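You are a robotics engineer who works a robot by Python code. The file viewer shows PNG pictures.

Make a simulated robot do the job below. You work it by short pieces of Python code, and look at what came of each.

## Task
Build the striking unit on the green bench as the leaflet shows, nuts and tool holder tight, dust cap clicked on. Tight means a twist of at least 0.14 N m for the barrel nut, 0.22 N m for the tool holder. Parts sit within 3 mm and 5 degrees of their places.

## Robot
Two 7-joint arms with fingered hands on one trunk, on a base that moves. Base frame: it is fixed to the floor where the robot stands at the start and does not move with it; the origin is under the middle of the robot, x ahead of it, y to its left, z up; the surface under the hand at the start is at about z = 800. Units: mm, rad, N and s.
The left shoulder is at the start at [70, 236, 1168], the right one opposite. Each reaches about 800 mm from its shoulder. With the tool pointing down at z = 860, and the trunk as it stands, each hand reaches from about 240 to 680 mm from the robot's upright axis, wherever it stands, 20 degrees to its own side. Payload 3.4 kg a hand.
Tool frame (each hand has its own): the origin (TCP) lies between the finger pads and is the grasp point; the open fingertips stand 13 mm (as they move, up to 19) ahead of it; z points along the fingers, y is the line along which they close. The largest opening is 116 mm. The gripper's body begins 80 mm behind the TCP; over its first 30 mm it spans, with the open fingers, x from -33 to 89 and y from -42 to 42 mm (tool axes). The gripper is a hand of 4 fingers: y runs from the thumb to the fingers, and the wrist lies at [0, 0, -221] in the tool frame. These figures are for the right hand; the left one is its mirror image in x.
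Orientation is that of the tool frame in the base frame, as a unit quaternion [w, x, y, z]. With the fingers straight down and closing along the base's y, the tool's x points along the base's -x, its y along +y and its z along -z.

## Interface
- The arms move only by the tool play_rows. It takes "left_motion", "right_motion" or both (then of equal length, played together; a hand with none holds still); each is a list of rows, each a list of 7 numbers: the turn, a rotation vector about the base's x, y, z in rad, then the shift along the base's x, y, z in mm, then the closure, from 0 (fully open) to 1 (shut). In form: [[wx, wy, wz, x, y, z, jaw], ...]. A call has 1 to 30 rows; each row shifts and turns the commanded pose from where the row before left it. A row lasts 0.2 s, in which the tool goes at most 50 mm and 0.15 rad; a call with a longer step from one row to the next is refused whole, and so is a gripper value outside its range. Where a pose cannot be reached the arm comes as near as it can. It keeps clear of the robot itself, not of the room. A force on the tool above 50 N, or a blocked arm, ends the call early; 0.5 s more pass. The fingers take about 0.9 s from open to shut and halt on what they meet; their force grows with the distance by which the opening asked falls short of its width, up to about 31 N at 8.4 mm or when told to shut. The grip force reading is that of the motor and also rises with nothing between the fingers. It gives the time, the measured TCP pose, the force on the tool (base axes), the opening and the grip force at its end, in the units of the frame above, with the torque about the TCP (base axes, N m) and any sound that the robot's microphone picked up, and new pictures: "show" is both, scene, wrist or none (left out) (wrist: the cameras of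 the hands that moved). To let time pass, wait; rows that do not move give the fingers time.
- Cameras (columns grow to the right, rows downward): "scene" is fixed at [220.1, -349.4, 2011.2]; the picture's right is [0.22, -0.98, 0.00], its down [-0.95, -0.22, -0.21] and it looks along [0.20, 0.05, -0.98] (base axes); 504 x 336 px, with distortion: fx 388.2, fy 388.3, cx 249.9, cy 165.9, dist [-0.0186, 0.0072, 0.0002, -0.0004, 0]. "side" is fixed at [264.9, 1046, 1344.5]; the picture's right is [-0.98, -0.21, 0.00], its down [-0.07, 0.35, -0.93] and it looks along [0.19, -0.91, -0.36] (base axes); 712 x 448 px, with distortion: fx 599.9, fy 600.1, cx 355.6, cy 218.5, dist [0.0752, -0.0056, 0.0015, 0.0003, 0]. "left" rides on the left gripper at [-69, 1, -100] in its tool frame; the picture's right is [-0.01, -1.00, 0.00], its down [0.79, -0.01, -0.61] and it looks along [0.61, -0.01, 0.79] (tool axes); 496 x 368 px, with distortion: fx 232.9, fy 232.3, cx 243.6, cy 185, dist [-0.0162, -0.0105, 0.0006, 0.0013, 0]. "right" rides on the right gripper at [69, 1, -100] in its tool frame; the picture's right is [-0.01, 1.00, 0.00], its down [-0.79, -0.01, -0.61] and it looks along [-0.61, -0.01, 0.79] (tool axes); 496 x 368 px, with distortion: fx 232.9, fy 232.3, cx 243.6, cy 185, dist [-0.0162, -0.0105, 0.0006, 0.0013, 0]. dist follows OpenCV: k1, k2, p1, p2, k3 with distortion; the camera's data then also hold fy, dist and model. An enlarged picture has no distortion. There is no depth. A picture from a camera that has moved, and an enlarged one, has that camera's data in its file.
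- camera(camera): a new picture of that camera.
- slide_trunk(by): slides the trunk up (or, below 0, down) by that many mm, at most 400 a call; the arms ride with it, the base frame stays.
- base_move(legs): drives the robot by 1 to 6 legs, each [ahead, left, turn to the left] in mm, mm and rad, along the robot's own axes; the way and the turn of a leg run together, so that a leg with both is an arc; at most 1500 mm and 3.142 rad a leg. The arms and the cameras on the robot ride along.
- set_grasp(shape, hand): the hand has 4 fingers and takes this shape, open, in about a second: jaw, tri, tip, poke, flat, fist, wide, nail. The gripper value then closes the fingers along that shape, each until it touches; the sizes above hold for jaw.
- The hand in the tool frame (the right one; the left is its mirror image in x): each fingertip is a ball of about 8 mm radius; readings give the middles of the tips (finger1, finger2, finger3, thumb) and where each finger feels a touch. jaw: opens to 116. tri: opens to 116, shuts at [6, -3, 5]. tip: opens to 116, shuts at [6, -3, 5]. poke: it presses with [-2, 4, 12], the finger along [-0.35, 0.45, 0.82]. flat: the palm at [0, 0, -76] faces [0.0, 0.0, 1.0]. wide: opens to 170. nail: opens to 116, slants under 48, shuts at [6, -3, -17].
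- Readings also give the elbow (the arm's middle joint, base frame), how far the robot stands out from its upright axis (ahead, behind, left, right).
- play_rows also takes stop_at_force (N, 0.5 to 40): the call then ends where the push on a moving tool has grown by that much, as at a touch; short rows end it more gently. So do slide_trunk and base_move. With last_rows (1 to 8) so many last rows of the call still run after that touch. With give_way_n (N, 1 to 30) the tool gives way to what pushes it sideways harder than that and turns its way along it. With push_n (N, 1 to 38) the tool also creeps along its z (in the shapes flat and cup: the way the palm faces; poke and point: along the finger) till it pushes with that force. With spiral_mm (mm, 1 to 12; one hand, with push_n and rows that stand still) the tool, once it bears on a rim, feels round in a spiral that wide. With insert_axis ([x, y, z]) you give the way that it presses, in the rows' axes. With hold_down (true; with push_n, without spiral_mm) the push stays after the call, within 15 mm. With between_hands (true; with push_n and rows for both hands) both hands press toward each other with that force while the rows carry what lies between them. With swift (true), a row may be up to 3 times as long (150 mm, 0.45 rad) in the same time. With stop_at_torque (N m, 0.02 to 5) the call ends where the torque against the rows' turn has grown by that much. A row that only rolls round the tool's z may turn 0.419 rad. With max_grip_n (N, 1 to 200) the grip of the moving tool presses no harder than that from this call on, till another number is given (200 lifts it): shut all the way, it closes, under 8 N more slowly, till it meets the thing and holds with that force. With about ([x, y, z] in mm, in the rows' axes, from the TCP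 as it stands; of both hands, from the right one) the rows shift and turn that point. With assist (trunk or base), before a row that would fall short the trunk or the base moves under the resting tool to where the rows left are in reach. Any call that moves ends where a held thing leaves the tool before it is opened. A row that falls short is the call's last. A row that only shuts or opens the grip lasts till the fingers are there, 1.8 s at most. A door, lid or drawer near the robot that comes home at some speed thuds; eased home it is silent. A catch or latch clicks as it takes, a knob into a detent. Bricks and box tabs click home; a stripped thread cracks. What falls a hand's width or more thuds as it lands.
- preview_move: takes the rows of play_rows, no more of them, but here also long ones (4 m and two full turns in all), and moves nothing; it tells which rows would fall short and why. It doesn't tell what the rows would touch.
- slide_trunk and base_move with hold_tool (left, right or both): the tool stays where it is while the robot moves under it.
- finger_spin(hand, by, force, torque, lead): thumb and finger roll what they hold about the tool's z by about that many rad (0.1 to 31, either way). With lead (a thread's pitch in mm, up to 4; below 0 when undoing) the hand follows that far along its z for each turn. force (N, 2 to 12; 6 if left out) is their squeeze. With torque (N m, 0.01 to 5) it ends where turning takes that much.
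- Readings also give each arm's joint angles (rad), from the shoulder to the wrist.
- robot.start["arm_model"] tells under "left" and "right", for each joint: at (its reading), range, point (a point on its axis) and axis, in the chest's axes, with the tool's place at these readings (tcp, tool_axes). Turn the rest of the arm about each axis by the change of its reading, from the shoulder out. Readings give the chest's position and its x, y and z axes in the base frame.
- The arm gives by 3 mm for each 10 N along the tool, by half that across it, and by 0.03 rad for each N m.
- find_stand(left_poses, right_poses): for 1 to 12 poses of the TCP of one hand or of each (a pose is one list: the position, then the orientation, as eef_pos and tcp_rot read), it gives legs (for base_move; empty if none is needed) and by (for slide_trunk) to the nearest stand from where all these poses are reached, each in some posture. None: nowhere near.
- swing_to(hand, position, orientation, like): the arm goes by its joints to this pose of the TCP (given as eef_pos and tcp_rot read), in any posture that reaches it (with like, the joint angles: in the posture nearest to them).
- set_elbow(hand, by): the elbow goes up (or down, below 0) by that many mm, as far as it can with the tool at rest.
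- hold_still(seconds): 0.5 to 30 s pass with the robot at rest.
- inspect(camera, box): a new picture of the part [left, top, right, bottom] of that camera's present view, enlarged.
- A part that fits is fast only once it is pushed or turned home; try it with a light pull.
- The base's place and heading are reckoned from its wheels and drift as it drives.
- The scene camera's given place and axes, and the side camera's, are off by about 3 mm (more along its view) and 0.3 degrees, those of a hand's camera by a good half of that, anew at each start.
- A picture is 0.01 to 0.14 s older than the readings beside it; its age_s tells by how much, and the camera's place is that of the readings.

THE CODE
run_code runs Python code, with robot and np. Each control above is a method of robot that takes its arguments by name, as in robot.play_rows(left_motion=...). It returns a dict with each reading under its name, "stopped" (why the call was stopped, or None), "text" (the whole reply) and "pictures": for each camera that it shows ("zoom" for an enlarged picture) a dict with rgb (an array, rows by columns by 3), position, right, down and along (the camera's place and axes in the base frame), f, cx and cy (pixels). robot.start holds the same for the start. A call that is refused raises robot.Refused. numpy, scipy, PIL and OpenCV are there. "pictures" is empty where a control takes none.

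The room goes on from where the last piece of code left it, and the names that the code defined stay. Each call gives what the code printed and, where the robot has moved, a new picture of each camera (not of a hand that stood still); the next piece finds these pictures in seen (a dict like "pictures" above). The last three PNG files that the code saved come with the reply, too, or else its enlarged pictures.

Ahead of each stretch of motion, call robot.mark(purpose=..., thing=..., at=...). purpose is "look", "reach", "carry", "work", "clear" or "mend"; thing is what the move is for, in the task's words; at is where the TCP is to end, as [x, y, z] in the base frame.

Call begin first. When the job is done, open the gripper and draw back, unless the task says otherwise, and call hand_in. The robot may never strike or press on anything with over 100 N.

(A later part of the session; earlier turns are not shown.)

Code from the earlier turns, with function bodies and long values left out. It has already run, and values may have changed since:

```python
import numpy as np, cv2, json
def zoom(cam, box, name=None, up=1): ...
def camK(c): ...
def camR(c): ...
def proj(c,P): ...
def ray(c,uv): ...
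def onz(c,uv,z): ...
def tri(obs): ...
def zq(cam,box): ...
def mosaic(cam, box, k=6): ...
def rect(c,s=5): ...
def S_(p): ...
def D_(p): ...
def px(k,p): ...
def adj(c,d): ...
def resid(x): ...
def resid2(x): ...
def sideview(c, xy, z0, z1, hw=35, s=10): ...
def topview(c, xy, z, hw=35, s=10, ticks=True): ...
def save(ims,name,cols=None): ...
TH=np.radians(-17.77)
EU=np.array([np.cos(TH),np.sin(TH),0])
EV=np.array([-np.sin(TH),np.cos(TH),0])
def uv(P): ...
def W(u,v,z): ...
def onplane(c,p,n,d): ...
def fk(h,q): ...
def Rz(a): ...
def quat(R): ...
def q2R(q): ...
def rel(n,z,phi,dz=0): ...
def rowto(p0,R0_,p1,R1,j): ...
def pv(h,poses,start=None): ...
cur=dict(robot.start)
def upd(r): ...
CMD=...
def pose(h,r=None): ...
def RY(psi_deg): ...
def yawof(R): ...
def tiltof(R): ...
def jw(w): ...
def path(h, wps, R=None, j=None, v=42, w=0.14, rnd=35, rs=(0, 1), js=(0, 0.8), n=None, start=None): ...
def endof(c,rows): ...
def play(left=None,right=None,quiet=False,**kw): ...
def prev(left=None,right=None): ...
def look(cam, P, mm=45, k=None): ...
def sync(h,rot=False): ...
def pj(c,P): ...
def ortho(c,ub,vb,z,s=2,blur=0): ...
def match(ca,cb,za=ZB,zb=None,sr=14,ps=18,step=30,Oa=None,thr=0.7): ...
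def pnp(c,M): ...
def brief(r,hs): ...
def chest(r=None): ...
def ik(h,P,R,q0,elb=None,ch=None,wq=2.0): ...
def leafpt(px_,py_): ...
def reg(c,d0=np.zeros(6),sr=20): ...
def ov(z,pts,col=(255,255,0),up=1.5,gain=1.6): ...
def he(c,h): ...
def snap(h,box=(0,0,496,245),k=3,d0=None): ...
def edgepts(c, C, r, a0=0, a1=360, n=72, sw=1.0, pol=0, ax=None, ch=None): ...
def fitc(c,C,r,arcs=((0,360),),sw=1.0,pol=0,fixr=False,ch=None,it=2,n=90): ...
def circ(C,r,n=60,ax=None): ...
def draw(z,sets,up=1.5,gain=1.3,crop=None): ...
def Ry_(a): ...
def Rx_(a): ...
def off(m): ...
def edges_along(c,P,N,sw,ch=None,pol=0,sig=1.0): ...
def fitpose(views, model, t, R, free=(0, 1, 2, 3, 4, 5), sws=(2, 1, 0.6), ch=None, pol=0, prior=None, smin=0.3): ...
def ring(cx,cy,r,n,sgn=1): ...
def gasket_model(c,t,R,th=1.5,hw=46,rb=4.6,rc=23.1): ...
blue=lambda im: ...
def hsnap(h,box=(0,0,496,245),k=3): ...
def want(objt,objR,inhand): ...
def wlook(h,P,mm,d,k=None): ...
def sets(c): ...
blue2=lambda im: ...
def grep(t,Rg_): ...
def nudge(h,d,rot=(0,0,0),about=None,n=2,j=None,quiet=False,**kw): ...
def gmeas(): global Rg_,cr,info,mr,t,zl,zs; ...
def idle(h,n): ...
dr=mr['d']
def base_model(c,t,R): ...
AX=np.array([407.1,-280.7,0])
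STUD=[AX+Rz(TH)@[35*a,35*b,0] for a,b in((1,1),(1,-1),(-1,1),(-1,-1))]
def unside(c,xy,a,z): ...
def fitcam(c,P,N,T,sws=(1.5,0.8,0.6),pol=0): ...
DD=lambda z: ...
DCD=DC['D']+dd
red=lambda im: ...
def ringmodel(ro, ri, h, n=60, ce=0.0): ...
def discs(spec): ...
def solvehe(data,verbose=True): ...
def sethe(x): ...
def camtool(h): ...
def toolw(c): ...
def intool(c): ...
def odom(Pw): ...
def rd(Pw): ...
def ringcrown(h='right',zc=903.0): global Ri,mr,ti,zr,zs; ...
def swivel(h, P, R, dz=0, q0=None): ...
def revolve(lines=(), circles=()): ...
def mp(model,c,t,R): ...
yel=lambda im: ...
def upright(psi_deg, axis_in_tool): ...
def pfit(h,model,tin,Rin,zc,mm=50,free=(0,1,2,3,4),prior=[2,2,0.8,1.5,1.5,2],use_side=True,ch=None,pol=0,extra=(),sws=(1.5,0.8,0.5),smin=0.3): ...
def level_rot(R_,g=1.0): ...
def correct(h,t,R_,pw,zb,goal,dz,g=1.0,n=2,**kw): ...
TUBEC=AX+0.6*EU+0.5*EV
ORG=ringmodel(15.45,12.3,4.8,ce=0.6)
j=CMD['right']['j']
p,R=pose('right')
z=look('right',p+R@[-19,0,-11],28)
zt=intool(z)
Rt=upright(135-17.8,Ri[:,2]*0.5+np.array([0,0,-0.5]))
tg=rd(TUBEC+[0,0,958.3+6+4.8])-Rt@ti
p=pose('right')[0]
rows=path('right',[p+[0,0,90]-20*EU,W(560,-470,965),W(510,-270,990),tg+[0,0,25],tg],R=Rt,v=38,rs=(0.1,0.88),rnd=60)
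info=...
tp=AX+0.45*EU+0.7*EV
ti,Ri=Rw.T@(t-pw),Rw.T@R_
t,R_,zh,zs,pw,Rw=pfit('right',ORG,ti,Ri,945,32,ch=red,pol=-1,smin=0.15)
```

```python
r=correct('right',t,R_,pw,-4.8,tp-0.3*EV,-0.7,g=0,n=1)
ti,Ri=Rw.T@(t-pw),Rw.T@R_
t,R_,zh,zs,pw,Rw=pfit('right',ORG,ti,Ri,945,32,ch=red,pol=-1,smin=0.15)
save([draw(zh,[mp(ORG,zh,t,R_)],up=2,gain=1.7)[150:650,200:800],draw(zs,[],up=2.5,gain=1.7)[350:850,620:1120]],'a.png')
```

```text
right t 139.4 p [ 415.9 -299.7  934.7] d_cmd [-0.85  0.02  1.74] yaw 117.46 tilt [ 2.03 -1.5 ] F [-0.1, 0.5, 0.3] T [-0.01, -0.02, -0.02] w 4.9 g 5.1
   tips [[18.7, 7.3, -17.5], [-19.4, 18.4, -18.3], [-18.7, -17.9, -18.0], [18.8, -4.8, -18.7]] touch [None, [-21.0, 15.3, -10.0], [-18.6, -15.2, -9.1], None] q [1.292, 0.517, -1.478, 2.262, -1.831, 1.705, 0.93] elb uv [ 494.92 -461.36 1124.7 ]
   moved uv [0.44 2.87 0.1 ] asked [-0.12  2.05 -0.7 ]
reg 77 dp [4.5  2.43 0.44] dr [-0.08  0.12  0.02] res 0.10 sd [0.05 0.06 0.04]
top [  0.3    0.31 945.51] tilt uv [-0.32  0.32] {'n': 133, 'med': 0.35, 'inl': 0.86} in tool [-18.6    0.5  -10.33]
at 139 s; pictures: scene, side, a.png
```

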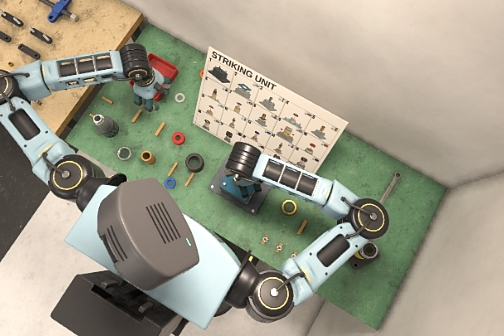

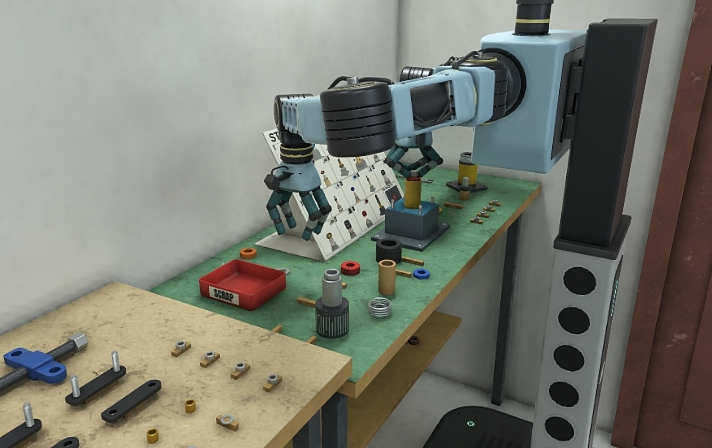

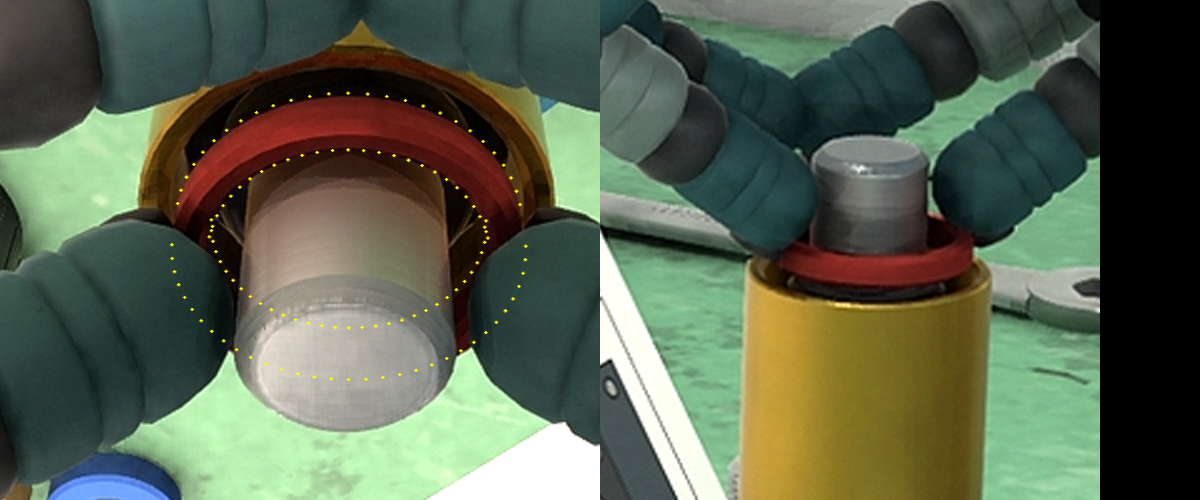

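```python
d=0.45*EU+0.1*EV
r=play(right=[[0,0,0,float(d[0]),float(d[1]),-1,1.0]]+[[0,0,0,0,0,-1.2,1.0]]*5,stop_at_force=2)
ti,Ri=Rw.T@(t-pw),Rw.T@R_
t,R_,zh,zs,pw,Rw=pfit('right',ORG,ti,Ri,945,32,ch=red,pol=-1,smin=0.15)
save([draw(zh,[],up=2,gain=1.7)[150:650,200:800],draw(zs,[],up=2.5,gain=1.7)[350:850,620:1120]],'a.png')
```

```text
STOPPED stopped in row 6 (right hand): the force on the tool changed by as much as was asked; the commanded pose now lies on the row's line, as far along as the tool got
stopped in row 6 (right hand): the force on the tool changed by as much as was asked; the commanded pose now lies on the row's line, as far along as the tool got
right t 141.1 p [ 417.  -299.7  929.8] d_cmd [-0.21  0.06  3.84] yaw 117.56 tilt [ 2.06 -1.25] F [-0.5, -1.2, 1.4] T [0.02, 0.02, 0.01] w 5.0 g 4.9
   tips [[18.7, 7.3, -17.5], [-19.4, 18.4, -18.3], [-18.7, -17.9, -18.0], [18.8, -4.8, -18.7]] touch [None, [-22.3, 15.0, -9.6], [-18.6, -16.1, -8.7], None] q [1.285, 0.515, -1.487, 2.255, -1.841, 1.698, 0.927] elb uv [ 492.78 -457.64 1123.2 ]
reg 73 dp [4.23 3.44 0.62] dr [-0.1   0.1   0.09] res 0.11 sd [0.05 0.06 0.05]
top [  1.3    0.93 941.86] tilt uv [-2.77 -0.71] {'n': 119, 'med': 0.44, 'inl': 0.85} in tool [-18.42   0.27 -10.96]
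at 141 s; pictures: scene, right, side, a.png
```

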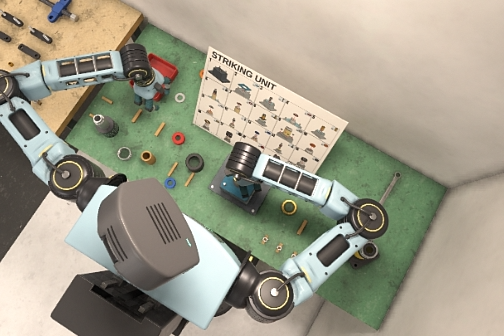

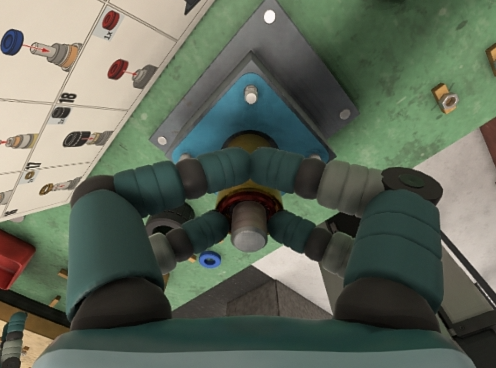

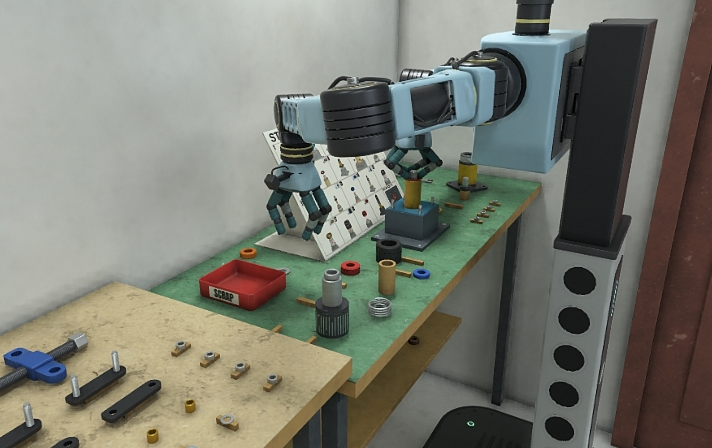

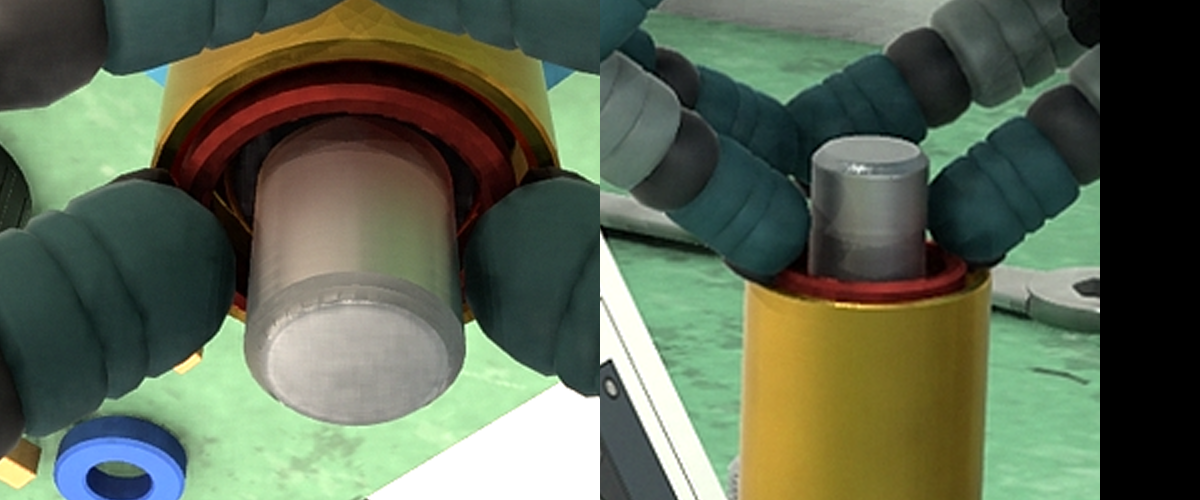

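```python
robot.mark(purpose='clear',thing='second O-ring',at=[float(a) for a in pose('right')[0]+[0,0,45]])
d=-0.5*EU-0.2*EV
r=play(right=[[0,0,0,float(d[0]),float(d[1]),0.6,1.0],[0,0,0,0,0,0,jw(34)],[0,0,0,0,0,0,jw(34)],[0,0,0,0,0,0,jw(34)],[0,0,0,0,0,15,jw(34)],[0,0,0,0,0,25,jw(34)]])
mr=snap('right',(0,0,496,245),d0=dr);zh=wlook('right',AX+[0,0,940],25,mr['d']);zs=wlook('side',AX+[0,0,945],40,DCD)
save([draw(zh,[circ(tp+[0,0,936],15.4)],gain=1.7),sideview(zs,AX[:2],910,980,30,8)],'a.png')
```

```text
right t 143.4 p [ 414.8 -299.1  969.5] d_cmd [-1.87  0.7   2.94] yaw 117.56 tilt [ 2.19 -1.46] F [-0.4, 0.0, -1.0] T [0.03, -0.01, 0.0] w 34.0 g 0.0
   tips [[18.8, 25.1, -16.7], [-18.9, 25.2, -17.2], [-18.8, -24.0, -17.1], [19.5, -23.9, -17.3]] touch None q [1.37, 0.506, -1.422, 2.269, -1.717, 1.738, 0.951] elb uv [ 500.   -459.21 1145.5 ]
reg 114 dp [5.81 3.58 0.44] dr [-0.11  0.06  0.07] res 0.07 sd [0.03 0.03 0.02]
at 143 s; pictures: scene, right, side, a.png
```

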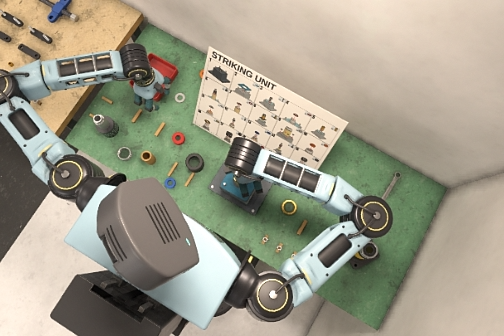

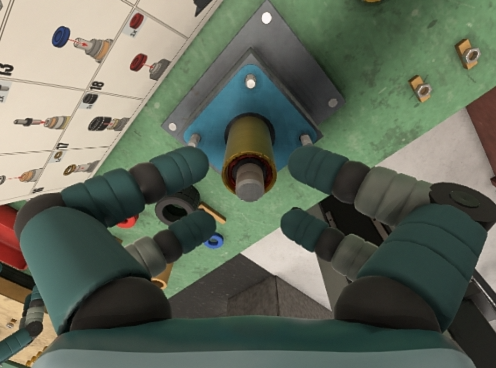

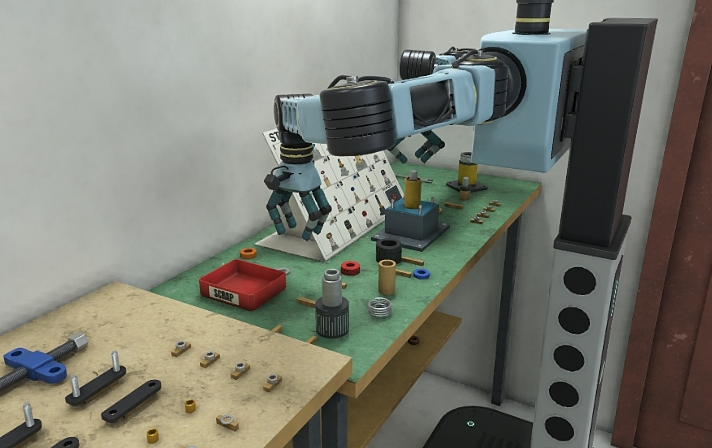

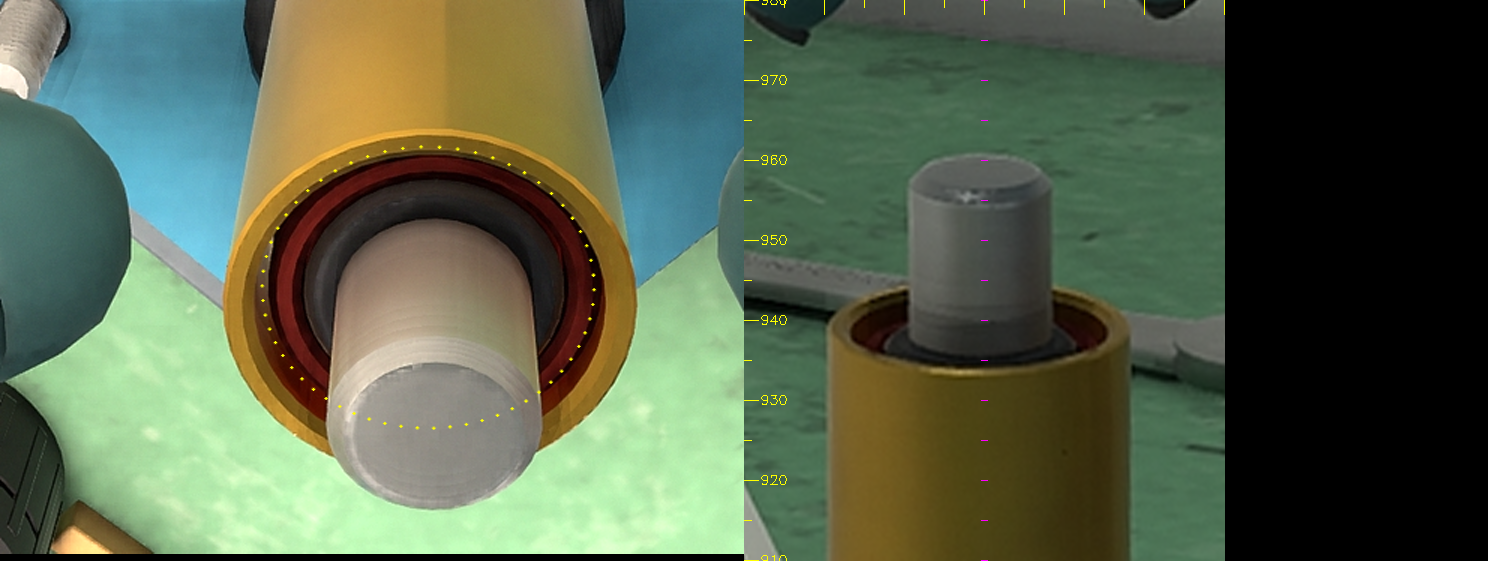

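```python
Rb=RY(37.7);tb=rd(np.array([292,-680,875.]))
robot.mark(purpose='reach',thing='barrel',at=[float(a) for a in tb])
sync('right');p=pose('right')[0]
rows=path('right',[W(510,-300,990),tb+[0,0,100],tb+[0,0,60]],R=Rb,j=jw(100),v=44,rs=(0.0,0.9),js=(0.25,0.9),rnd=70)
print(len(rows))
if prev(right=rows):
    r=play(right=rows)
    r=upd(robot.set_grasp(shape='tip',hand='right'));CMD['right']['j']=0.0
    def barrel_model(c,t,R,hw=46):
        P,N,T=revolve([(27,-88,-24)],[(24.2,-2,1,'back'),(18.6,-1.0,-1,'front')])(c,t,R)
        L=[ring(35*a,35*b,4.75,20,-1) for a in(1,-1) for b in(1,-1)]
        s=np.linspace(-34,34,18)
        for k in range(4):
            Q=Rz(k*np.pi/2);L.append((np.stack([0*s+hw,s,0*s],1)@Q.T,np.tile(Q@[1,0,0],(18,1)),np.tile(Q@[0,1,0],(18,1))))
        P2,N2,T2=[np.vstack([l[i] for l in L]) for i in range(3)];P2[:,2]=-92
        cam=R.T@(np.array(c['position'])-t);vis=((cam-P2)*N2).sum(1)>0
        keep=~vis;keep[80:]=True;P2[80:][vis[80:],2]=-100
        # drop what the body hides
        d=cam-P2;s_=np.clip(-(P2[:,:2]*d[:,:2]).sum(1)/(d[:,:2]**2).sum(1),0,1);Q=P2+d*s_[:,None]
        s2=np.minimum(s_,(0-P2[:,2])/d[:,2]);Q=P2+d*s2[:,None];keep&=np.hypot(Q[:,0],Q[:,1])>28.5
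        return np.vstack([P,P2[keep]]),np.vstack([N,N2[keep]]),np.vstack([T,T2[keep]])
    mr=snap('right',(0,0,496,245),d0=dr);pw,Rw=toolw(adj(mr,mr['d']));zh=wlook('right',[292,-680,840],75,mr['d'])
    t,R_,info=fitpose([zh],barrel_model,[291.5,-680.5,902],Rz(np.radians(37.7)),free=(0,1,2,5),sws=(3,1.5,0.8,0.5),smin=0.15);print(t,np.degrees(np.arctan2(R_[1,0],R_[0,0])),info)
    save(draw(zh,[mp(barrel_model,zh,t,R_)],up=2.2,gain=1.6),'a.png')
```

```text
13
preview: ['every row is in reach']
right t 147.3 p [ 289.6 -681.9  933.3] d_cmd [0.24 0.64 0.63] yaw 38.07 tilt [0.36 0.  ] F [-0.6, -1.3, 0.3] T [0.01, 0.01, -0.01] w 99.4 g 0.1
   tips [[19.4, 57.6, 5.0], [-19.5, 58.4, 4.8], [-18.8, -58.1, 5.4], [18.4, -59.0, 5.1]] touch None q [1.246, 1.927, -1.449, 2.199, -1.587, 1.349, 0.883] elb uv [ 189.86 -619.93 1220.2 ]
reg 292 dp [2.32 1.87 0.29] dr [0.13 0.14 0.09] res 0.10 sd [0.02 0.02 0.01]
[ 292.33 -678.48  900.88] 37.80330163256452 {'n': 187, 'med': 0.39, 'inl': 0.81}
at 148 s; pictures: scene, right, side, a.png
```

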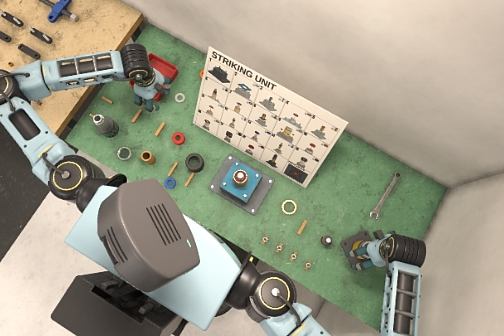

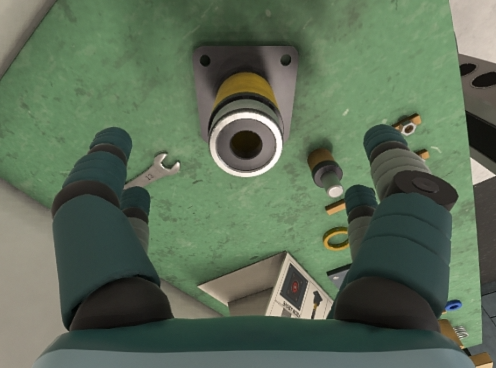

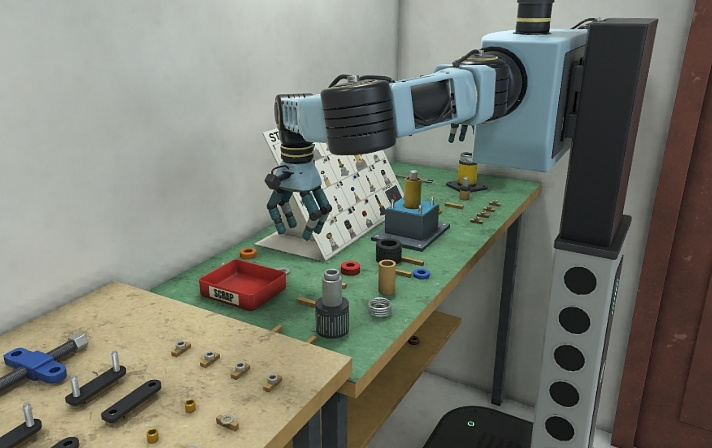

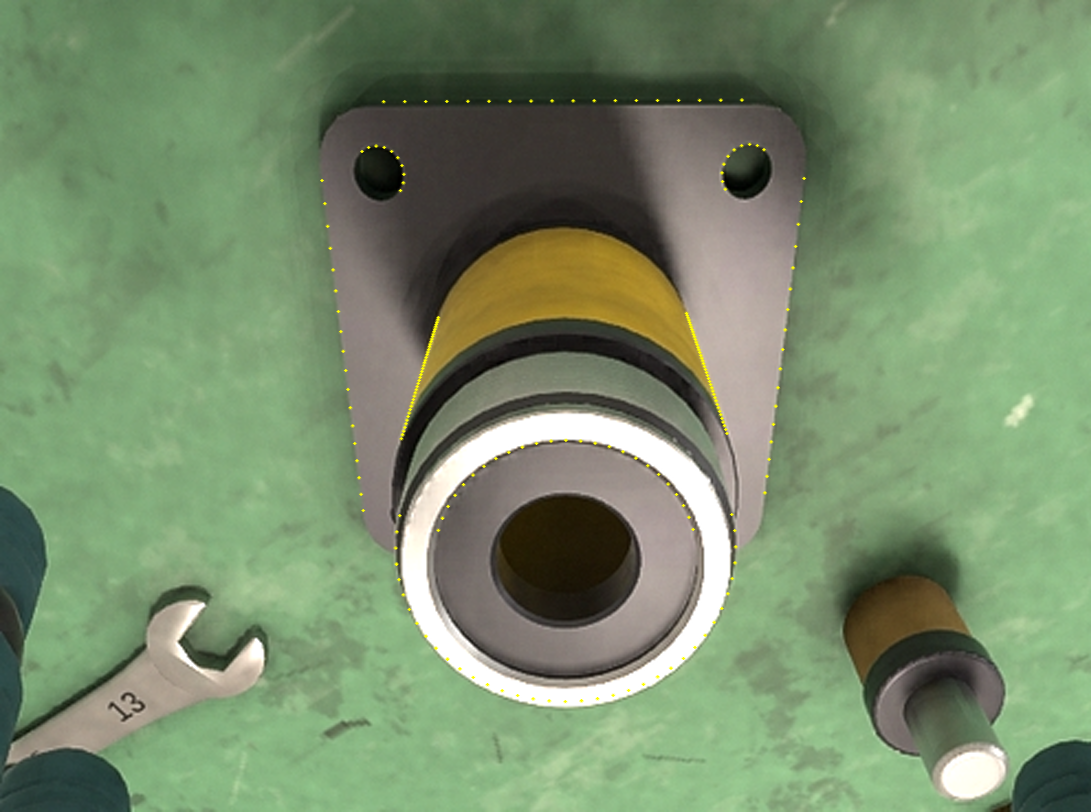

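```python
def barrel_model(c,t,R,hw=46,zf=-93.0,zb=-101):
    P,N,T=revolve([(27,-88,-26)],[(24.2,-1.8,1,'back'),(18.6,-1.3,-1,'front')])(c,t,R)
    L=[ring(35*a,35*b,4.75,20,-1) for a in(1,-1) for b in(1,-1)]
    s=np.linspace(-34,34,18)
    for k in range(4):
        Q=Rz(k*np.pi/2);L.append((np.stack([0*s+hw,s,0*s],1)@Q.T,np.tile(Q@[1,0,0],(18,1)),np.tile(Q@[0,1,0],(18,1))))
    P2,N2,T2=[np.vstack([l[i] for l in L]) for i in range(3)];P2[:,2]=zf
    cam=R.T@(np.array(c['position'])-t);vis=((cam-P2)*N2).sum(1)>0
    keep=np.ones(len(P2),bool);k=np.arange(len(P2))>=80;P2[k&vis,2]=zb
    d=cam-P2;s_=np.clip(-(P2[:,:2]*d[:,:2]).sum(1)/(d[:,:2]**2).sum(1),0,1)
    s2=np.minimum(s_,np.where(d[:,2]>1,(0-P2[:,2])/np.maximum(d[:,2],1),1));Q=P2+d*s2[:,None];keep&=np.hypot(Q[:,0],Q[:,1])>28.5
    return np.vstack([P,P2[keep]]),np.vstack([N,N2[keep]]),np.vstack([T,T2[keep]])
t,R_,info=fitpose([zh],barrel_model,t+[0,0,1.3],R_,free=(0,1,2,5),sws=(0.8,0.5),smin=0.15);print(t,info)
tbar,Rbar=t.copy(),R_.copy()
d=np.r_[t[:2],876]-pw;sync('right');p=pose('right')[0]
rows=path('right',[p+d+[0,0,25],p+d],v=16,j=jw(56),js=(0,0.7))
r=play(right=rows)
z=look('right',pose('right')[0]+[0,0,-20],70);zt=intool(z)
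tin,Rin,info=fitpose([zt],barrel_model,[0,0,-26],Rw.T@R_,free=(0,1,2,5),sws=(2,1,0.5),smin=0.15);print(tin,info)
save(draw(zt,[mp(barrel_model,zt,tin,Rin)],up=2,gain=1.6),'a.png')
```

```text
[ 292.21 -678.58  901.61] {'n': 201, 'med': 0.36, 'inl': 0.87}
right t 149.9 p [ 288.9 -683.   873.9] d_cmd [-0.81 -1.18  0.45] yaw 38.07 tilt [0.33 0.11] F [-0.5, -0.3, -0.3] T [-0.03, 0.0, 0.0] w 54.6 g 0.1
   tips [[19.1, 33.5, 5.0], [-19.0, 34.7, 4.5], [-19.0, -36.8, 4.3], [19.2, -36.4, 4.5]] touch None q [1.15, 1.855, -1.56, 2.14, -1.689, 1.169, 0.911] elb uv [ 209.98 -622.41 1213.1 ]
[ -1.03   0.81 -26.34] {'n': 204, 'med': 0.41, 'inl': 0.92}
at 150 s; pictures: scene, right, side, a.png
```

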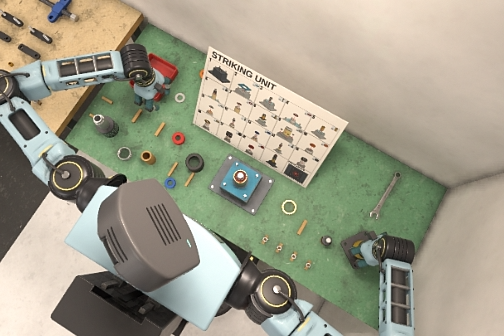

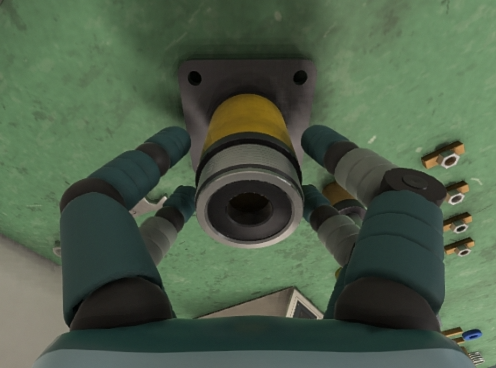

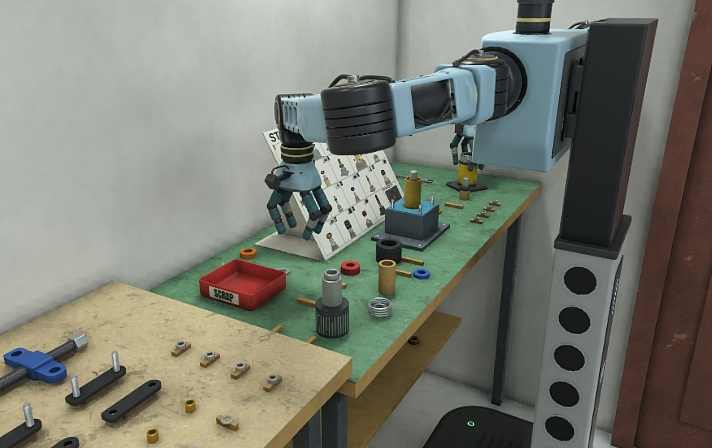

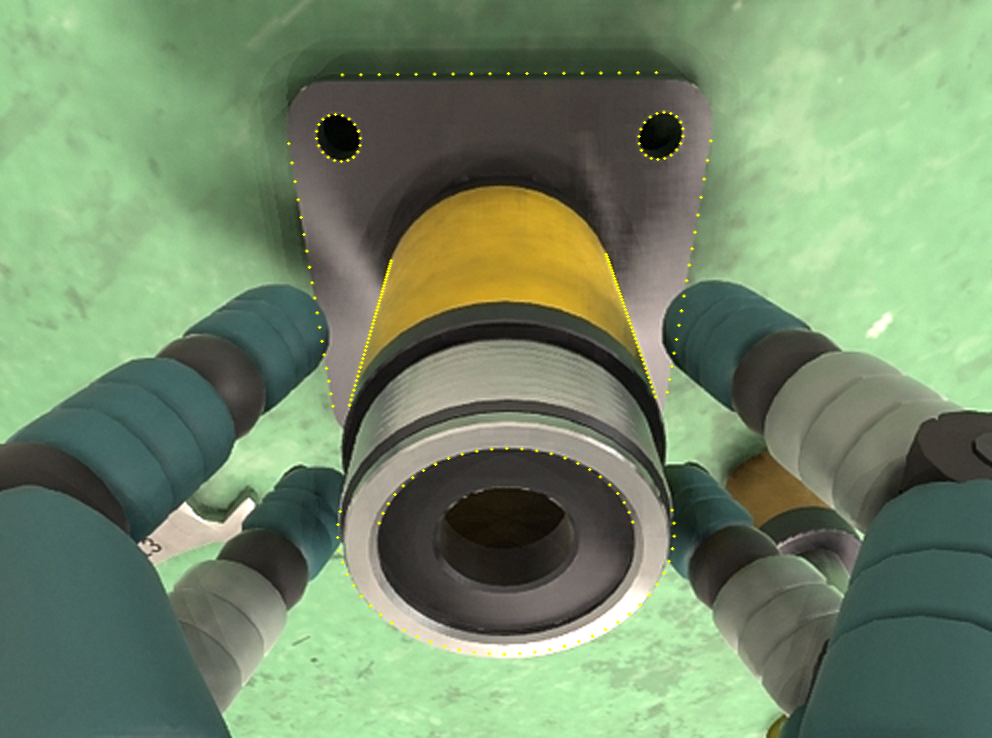

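```python
d=Rw@[-1.0,0.9,0]
r=play(right=[[0,0,0,float(d[0]),float(d[1]),0,jw(46)]]+[[0,0,0,0,0,0,1.0]]*4,max_grip_n=28)
if cur['right_grasp_force']>15:
    robot.mark(purpose='carry',thing='barrel',at=[float(a) for a in rd(AX+[0,0,948])])
    r=upd(robot.slide_trunk(by=110));sync('left');sync('right');brief(r,['right'])
z=look('right',pose('right')[0]+[0,0,-20],70);zt=intool(z)
tin,Rin,info=fitpose([zt],barrel_model,[0,0,-26.3],Rin,sws=(2,1,0.5),smin=0.15,prior=[2,2,1,1,1,2]);print(tin,Rin[:,2],info)
save(draw(zt,[mp(barrel_model,zt,tin,Rin)],up=2,gain=1.6),'a.png')
```

```text
left_mean force: [0.0, 0.08, -0.16]
right_mean force: [-0.49, -0.69, -0.05]
right t 151.7 p [ 290.4 -682.1  873.5] d_cmd [ 0.46 -1.61  0.05] yaw 38.07 tilt [0.29 0.22] F [-0.5, -0.8, -0.4] T [0.05, 0.02, 0.07] w 37.0 g 27.8
   tips [[19.4, 26.5, 4.5], [-19.6, 23.7, 4.1], [-18.2, -24.5, 3.7], [19.3, -24.7, 3.6]] touch [[16.2, 22.3, 4.9], [-15.6, 20.5, 4.0], [-16.0, -19.6, 3.7], [16.8, -20.6, 4.1]] q [1.15, 1.852, -1.56, 2.143, -1.689, 1.171, 0.916] elb uv [ 207.23 -622.03 1214.2 ]
right t 153.5 p [ 291.1 -682.7  982.4] d_cmd [0. 0. 0.] yaw 37.92 tilt [0.33 0.11] F [0.1, -0.4, -11.8] T [-0.04, -0.03, 0.03] w 37.1 g 28.2
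   tips [[19.4, 26.5, 4.5], [-19.6, 23.7, 4.1], [-18.2, -24.5, 3.7], [19.3, -24.7, 3.6]] touch [[15.5, 22.3, 4.3], [-16.3, 20.7, 4.4], [-16.1, -20.3, 3.7], [16.9, -21.9, 3.4]] q [1.171, 1.855, -1.576, 2.145, -1.695, 1.176, 0.916] elb uv [ 207.61 -621.91 1325.9 ]
[  1.1    0.46 -26.49] [-0.  0. -1.] {'n': 170, 'med': 0.38, 'inl': 0.9}
at 154 s; pictures: scene, right, left, side, a.png
```

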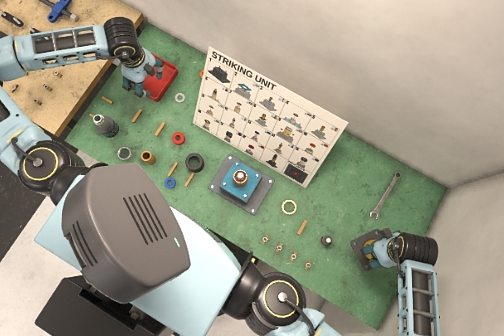

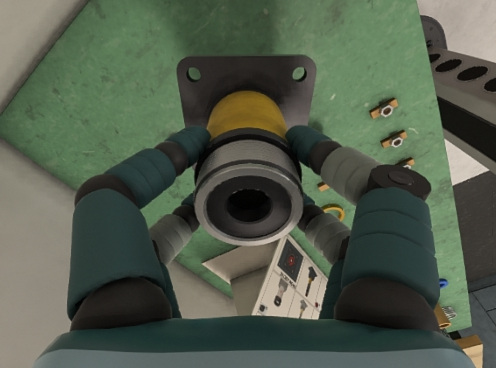

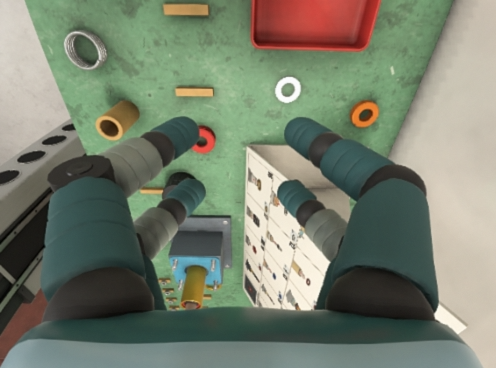

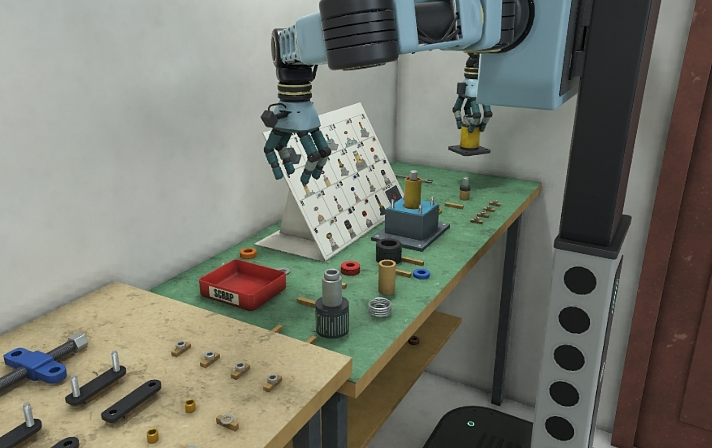

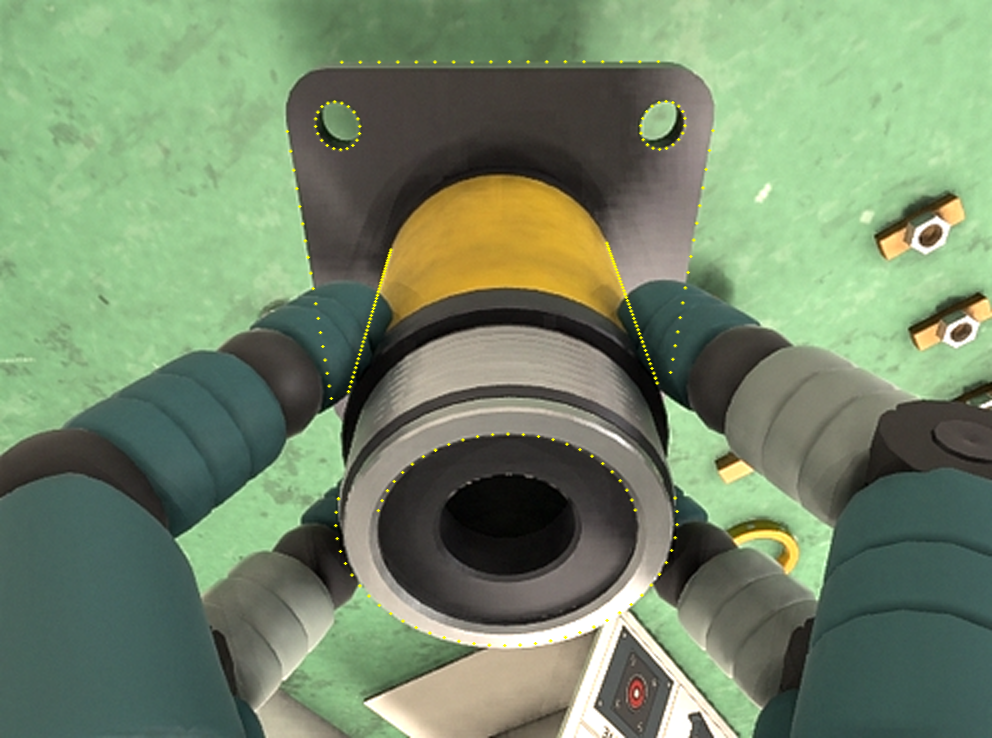

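```python
Rbar_goal=Rz(TH+np.pi/2)
tg,Rt=want(rd(AX+0.3*EU+0.4*EV+[0,0,946+101]),Rbar_goal,(tin,Rin));print(uv(tg),yawof(Rt),tiltof(Rt))
rows=path('right',[W(520,-420,1045),W(505,-250,1060),tg+[0,0,38],tg],R=Rt,v=34,rs=(0.05,0.8),rnd=45)
print(len(rows))
if prev(right=rows):
    r=play(right=rows)
    t,R_,zh,zs,pw,Rw=pfit('right',barrel_model,tin,Rin,975,75,free=(0,1,2,3,4,5),prior=[2,2,1,1,1,1],smin=0.15)
    yawerr=lambda R_:np.degrees(np.arctan2(R_[1,0],R_[0,0])-TH-np.pi/2)
    print('bottom',uv(t+R_@[0,0,-101]-AX),'yaw',yawerr(R_))
    tp,_,info=fitpose([zs],revolve([(19,-62,-4)]),AX+0.4*EU+0.5*EV+[0,0,939.3],np.eye(3),free=(0,1),sws=(1,0.6,0.5),prior=[.5,.5,1,1,1,1]);print('tube',uv(tp-AX),info)
    save([draw(zh,[mp(barrel_model,zh,t,R_)],up=2,gain=1.5)[:,200:800],draw(zs,[mp(barrel_model,zs,t,R_)],up=1.7,gain=1.7)[:,250:950]],'a.png')
```

```text
[ 473.66 -144.69 1018.18] 72.86538101538261 [0.02 0.14]
15
preview: ['every row is in reach']
right t 157.2 p [ 407.5 -279.2 1019.1] d_cmd [0.6  3.14 0.92] yaw 72.75 tilt [0.33 0.52] F [-0.3, -0.5, -12.0] T [0.01, -0.01, 0.04] w 37.0 g 27.9
   tips [[19.4, 26.5, 4.5], [-19.6, 23.7, 4.1], [-18.2, -24.5, 3.7], [18.8, -24.8, 2.3]] touch [[16.5, 21.4, 3.7], [-17.0, 21.4, 3.4], [-16.1, -19.5, 3.5], [16.8, -21.3, 2.9]] q [1.279, 0.471, -1.553, 2.236, -1.854, 1.63, 1.747] elb uv [ 498.22 -447.08 1227.3 ]
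reg 58 dp [2.43 0.44 0.53] dr [0.05 0.1  0.13] res 0.10 sd [0.12 0.16 0.14]
top [  -0.29    2.39 1047.25] tilt uv [-0.29 -0.46] {'n': 374, 'med': 0.31, 'inl': 0.92} in tool [  1.21   0.37 -26.47]
bottom [  0.21   3.2  946.26] yaw 0.4874189070094032
tube [  2.99  -4.99 939.3 ] {'n': 59, 'med': 0.24, 'inl': 0.95}
at 157 s; pictures: scene, right, side, a.png
```

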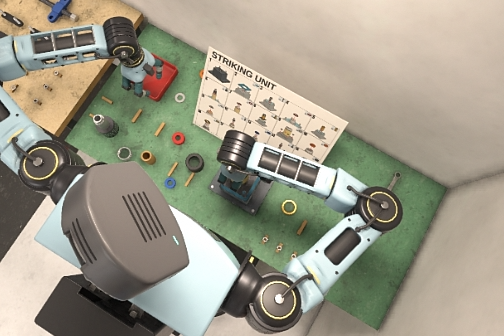

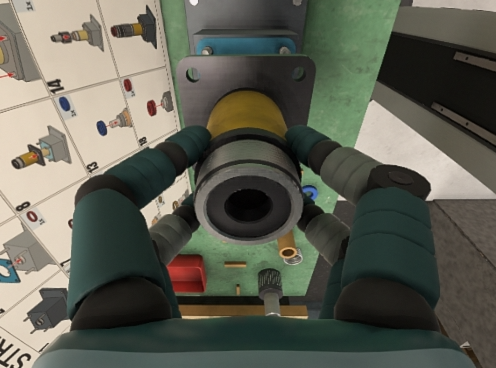

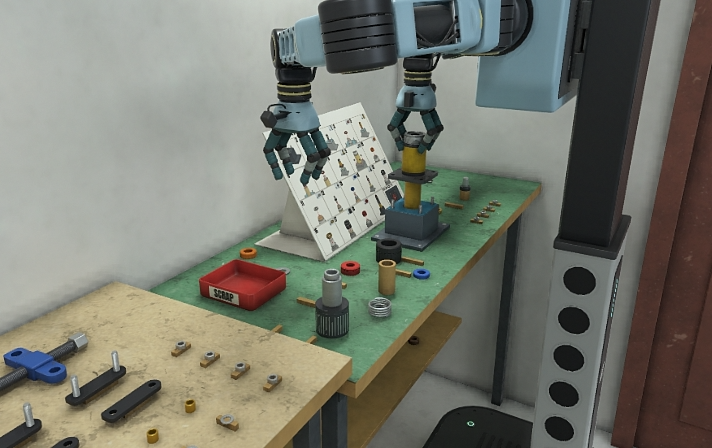

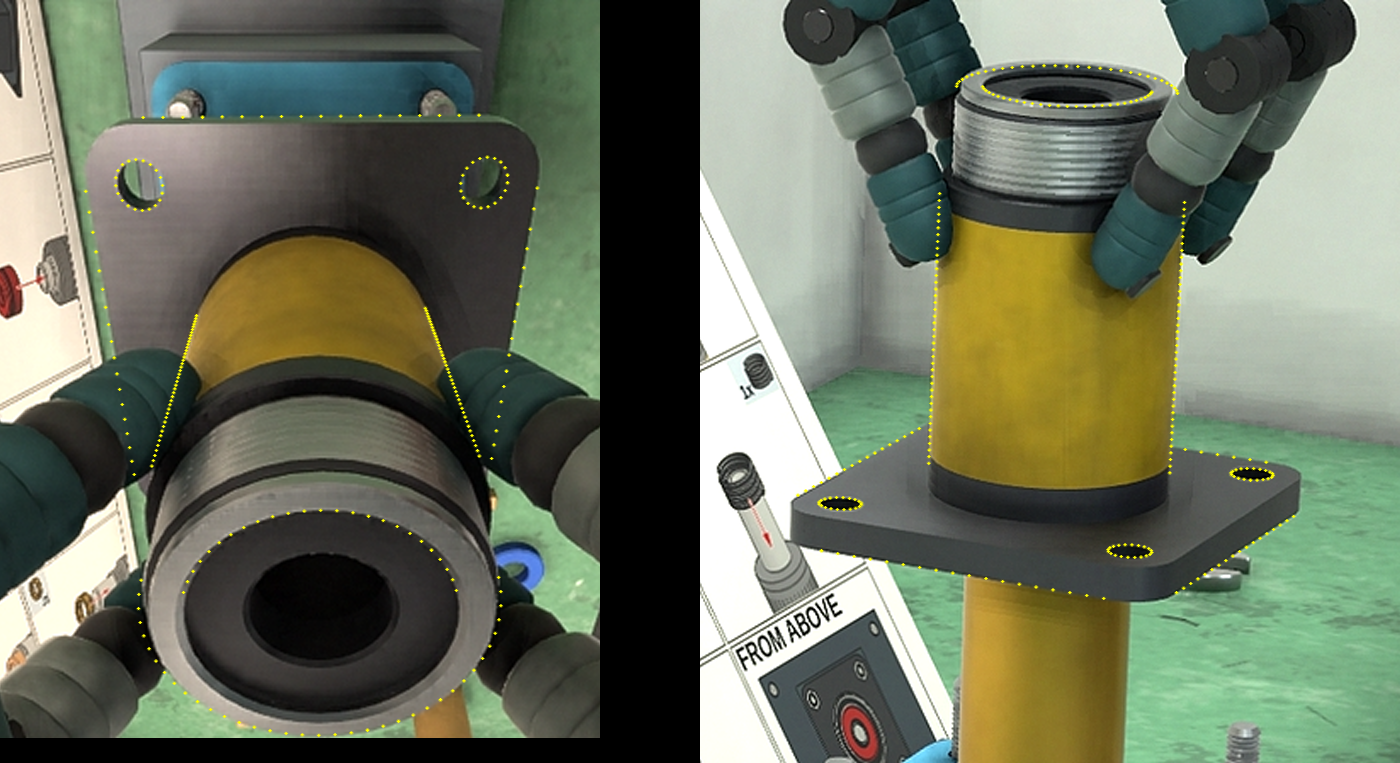

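```python
tp=AX+0.35*EU+0.6*EV
def correct2(h,t,R_,pw,zb,goal,dz,yaw=0,g=1.0,n=2,**kw):
    bot=t+R_@[0,0,zb];d=np.array(goal,float)-bot;d[2]=dz
    return nudge(h,d,rot=level_rot(R_,g)+[0,0,yaw],about=bot-pw,n=n,**kw)
r=correct2('right',t,R_,pw,-101,tp+0.4*EV,-4.5,yaw=-0.38,g=0.8)
tin,Rin=Rw.T@(t-pw),Rw.T@R_
t,R_,zh,zs,pw,Rw=pfit('right',barrel_model,tin,Rin,975,75,free=(0,1,2,3,4,5),prior=[2,2,1,1,1,1],smin=0.15)
print('bottom',uv(t+R_@[0,0,-101]-AX),'yaw',yawerr(R_))
save(np.zeros((8,8,3),np.uint8),'a.png')
```

```text
right t 159.2 p [ 406.  -283.5 1014. ] d_cmd [-0.8   0.62  0.32] yaw 72.75 tilt [-0.25 -0.04] F [-0.4, -0.5, -11.6] T [0.0, -0.01, -0.02] w 37.0 g 28.3
   tips [[19.4, 26.5, 4.5], [-19.6, 23.7, 4.1], [-18.2, -24.5, 3.7], [18.8, -24.8, 2.3]] touch [[15.5, 21.6, 4.3], [-15.7, 21.0, 4.0], [-17.1, -19.9, 4.2], [16.3, -20.5, 2.7]] q [1.274, 0.478, -1.562, 2.236, -1.857, 1.632, 1.742] elb uv [ 499.31 -450.82 1226.6 ]
   moved uv [-0.12 -4.55 -5.1 ] asked [ 0.44 -1.72 -4.51]
reg 54 dp [3.36 0.19 0.8 ] dr [0.06 0.16 0.04] res 0.07 sd [0.09 0.14 0.11]
top [  -0.39   -1.36 1042.89] tilt uv [0.03 0.18] {'n': 391, 'med': 0.34, 'inl': 0.93} in tool [  1.17   0.29 -26.54]
bottom [ -0.44  -1.67 941.9 ] yaw 0.5036000635128834
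at 159 s; pictures: scene, right, side, a.png
```

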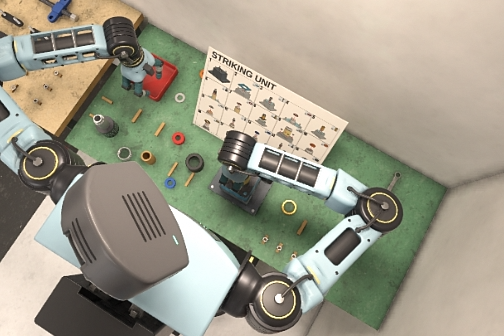

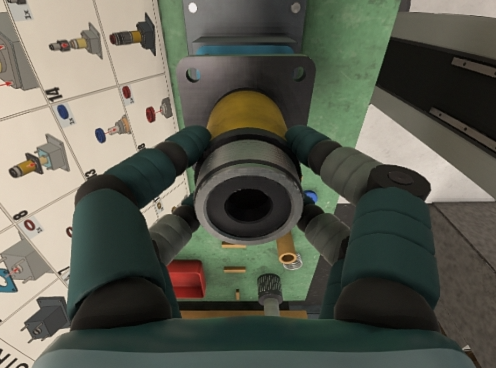

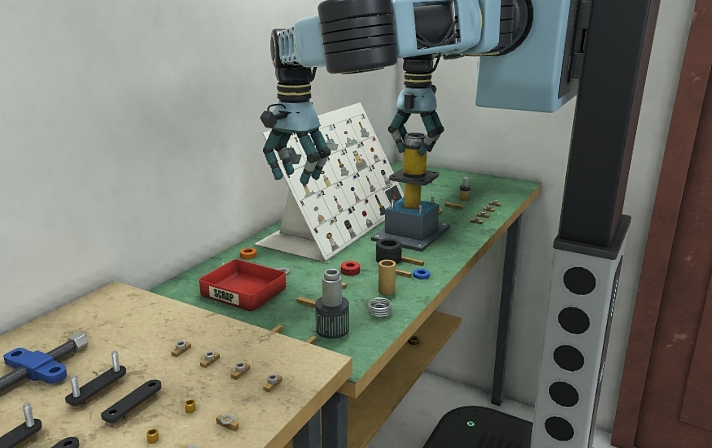

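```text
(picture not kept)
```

```python
r=correct2('right',t,R_,pw,-101,tp-0.2*EV,-0.5,yaw=-0.35,g=0,n=1)
tin,Rin=Rw.T@(t-pw),Rw.T@R_
t,R_,zh,zs,pw,Rw=pfit('right',barrel_model,tin,Rin,975,75,free=(0,1,2,3,4,5),prior=[2,2,1,1,1,1],smin=0.15)
print('bottom',uv(t+R_@[0,0,-101]-AX),'yaw',yawerr(R_))
save(np.zeros((8,8,3),np.uint8),'a.png')
```

```text
right t 160.1 p [ 406.6 -282.1 1015. ] d_cmd [-1.59  0.29  1.82] yaw 72.27 tilt [-0.25 -0.04] F [-0.8, 0.1, -10.8] T [0.02, -0.03, 0.01] w 37.1 g 27.8
   tips [[19.0, 24.7, 4.5], [-19.6, 23.7, 4.1], [-18.2, -24.5, 3.7], [18.8, -24.8, 2.3]] touch [[15.7, 22.2, 4.7], [-15.4, 20.8, 3.9], [-16.0, -21.5, 2.9], [16.1, -21.0, 2.6]] q [1.274, 0.471, -1.56, 2.227, -1.855, 1.634, 1.749] elb uv [ 501.11 -445.62 1225.7 ]
   moved uv [0.14 1.52 1.  ] asked [ 0.8   2.07 -0.5 ]
reg 55 dp [2.33 0.58 0.67] dr [0.05 0.12 0.1 ] res 0.09 sd [0.12 0.21 0.16]
top [   0.74    0.4  1043.01] tilt uv [0.16 0.26] {'n': 381, 'med': 0.33, 'inl': 0.92} in tool [  1.09   0.29 -26.59]
bottom [  0.45  -0.06 942.01] yaw 0.1519970014143408
at 160 s; pictures: scene, side, a.png
```

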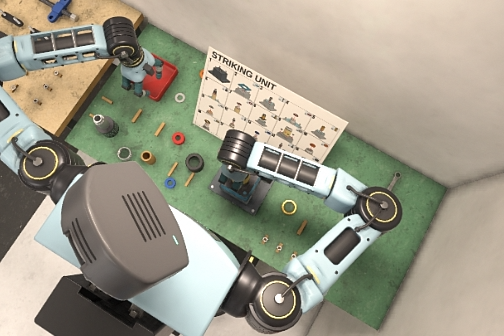

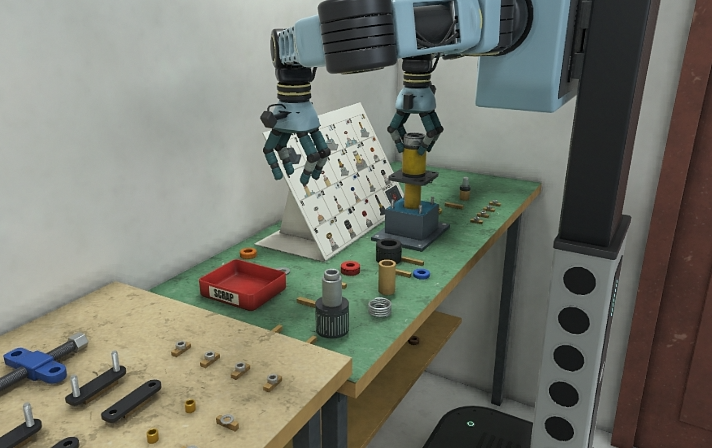

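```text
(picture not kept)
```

```python
d=0.3*EV
r=play(right=[[0,0,0,float(d[0]),float(d[1]),-2,1.0]]+[[0,0,0,0,0,-2,1.0]]*2+[[0,0,0,0,0,-4,1.0]]*10,stop_at_force=5)
tin,Rin=Rw.T@(t-pw),Rw.T@R_
t,R_,zh,zs,pw,Rw=pfit('right',barrel_model,tin,Rin,920,70,free=(0,1,2,3,4,5),prior=[2,2,1,1,1,1],smin=0.15)
print('bottom',uv(t+R_@[0,0,-101]-AX),'yaw',yawerr(R_))
sp=[np.vstack([circ(s+[0,0,892.4],2.8,16) for s in STUD])]
save([draw(zh,sp,up=2,gain=1.5)[:400,150:850],draw(zs,[],up=1.7,gain=1.7)[300:700,250:950]],'a.png')
```

```text
right t 163.4 p [ 407.4 -281.8  968.7] d_cmd [-0.88  0.31  1.52] yaw 72.27 tilt [-0.25 -0.04] F [0.1, 0.1, -10.9] T [0.03, 0.0, 0.04] w 37.3 g 28.3
   tips [[19.0, 24.7, 4.5], [-19.6, 23.7, 4.1], [-18.2, -24.5, 3.7], [18.9, -25.5, 4.0]] touch [[15.6, 21.2, 3.3], [-15.9, 20.2, 3.8], [-16.0, -21.7, 3.9], [17.2, -20.8, 3.7]] q [1.204, 0.475, -1.651, 2.171, -1.977, 1.555, 1.717] elb uv [ 492.41 -448.94 1206.3 ]
reg 56 dp [4.25 0.93 0.38] dr [0.07 0.25 0.07] res 0.10 sd [0.12 0.11 0.12]
top [  1.64   0.   996.95] tilt uv [0.21 0.12] {'n': 377, 'med': 0.34, 'inl': 0.91} in tool [  1.13   0.27 -26.28]
bottom [  1.27  -0.2  895.95] yaw 0.24257510314168773
at 163 s; pictures: scene, right, side, a.png
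```

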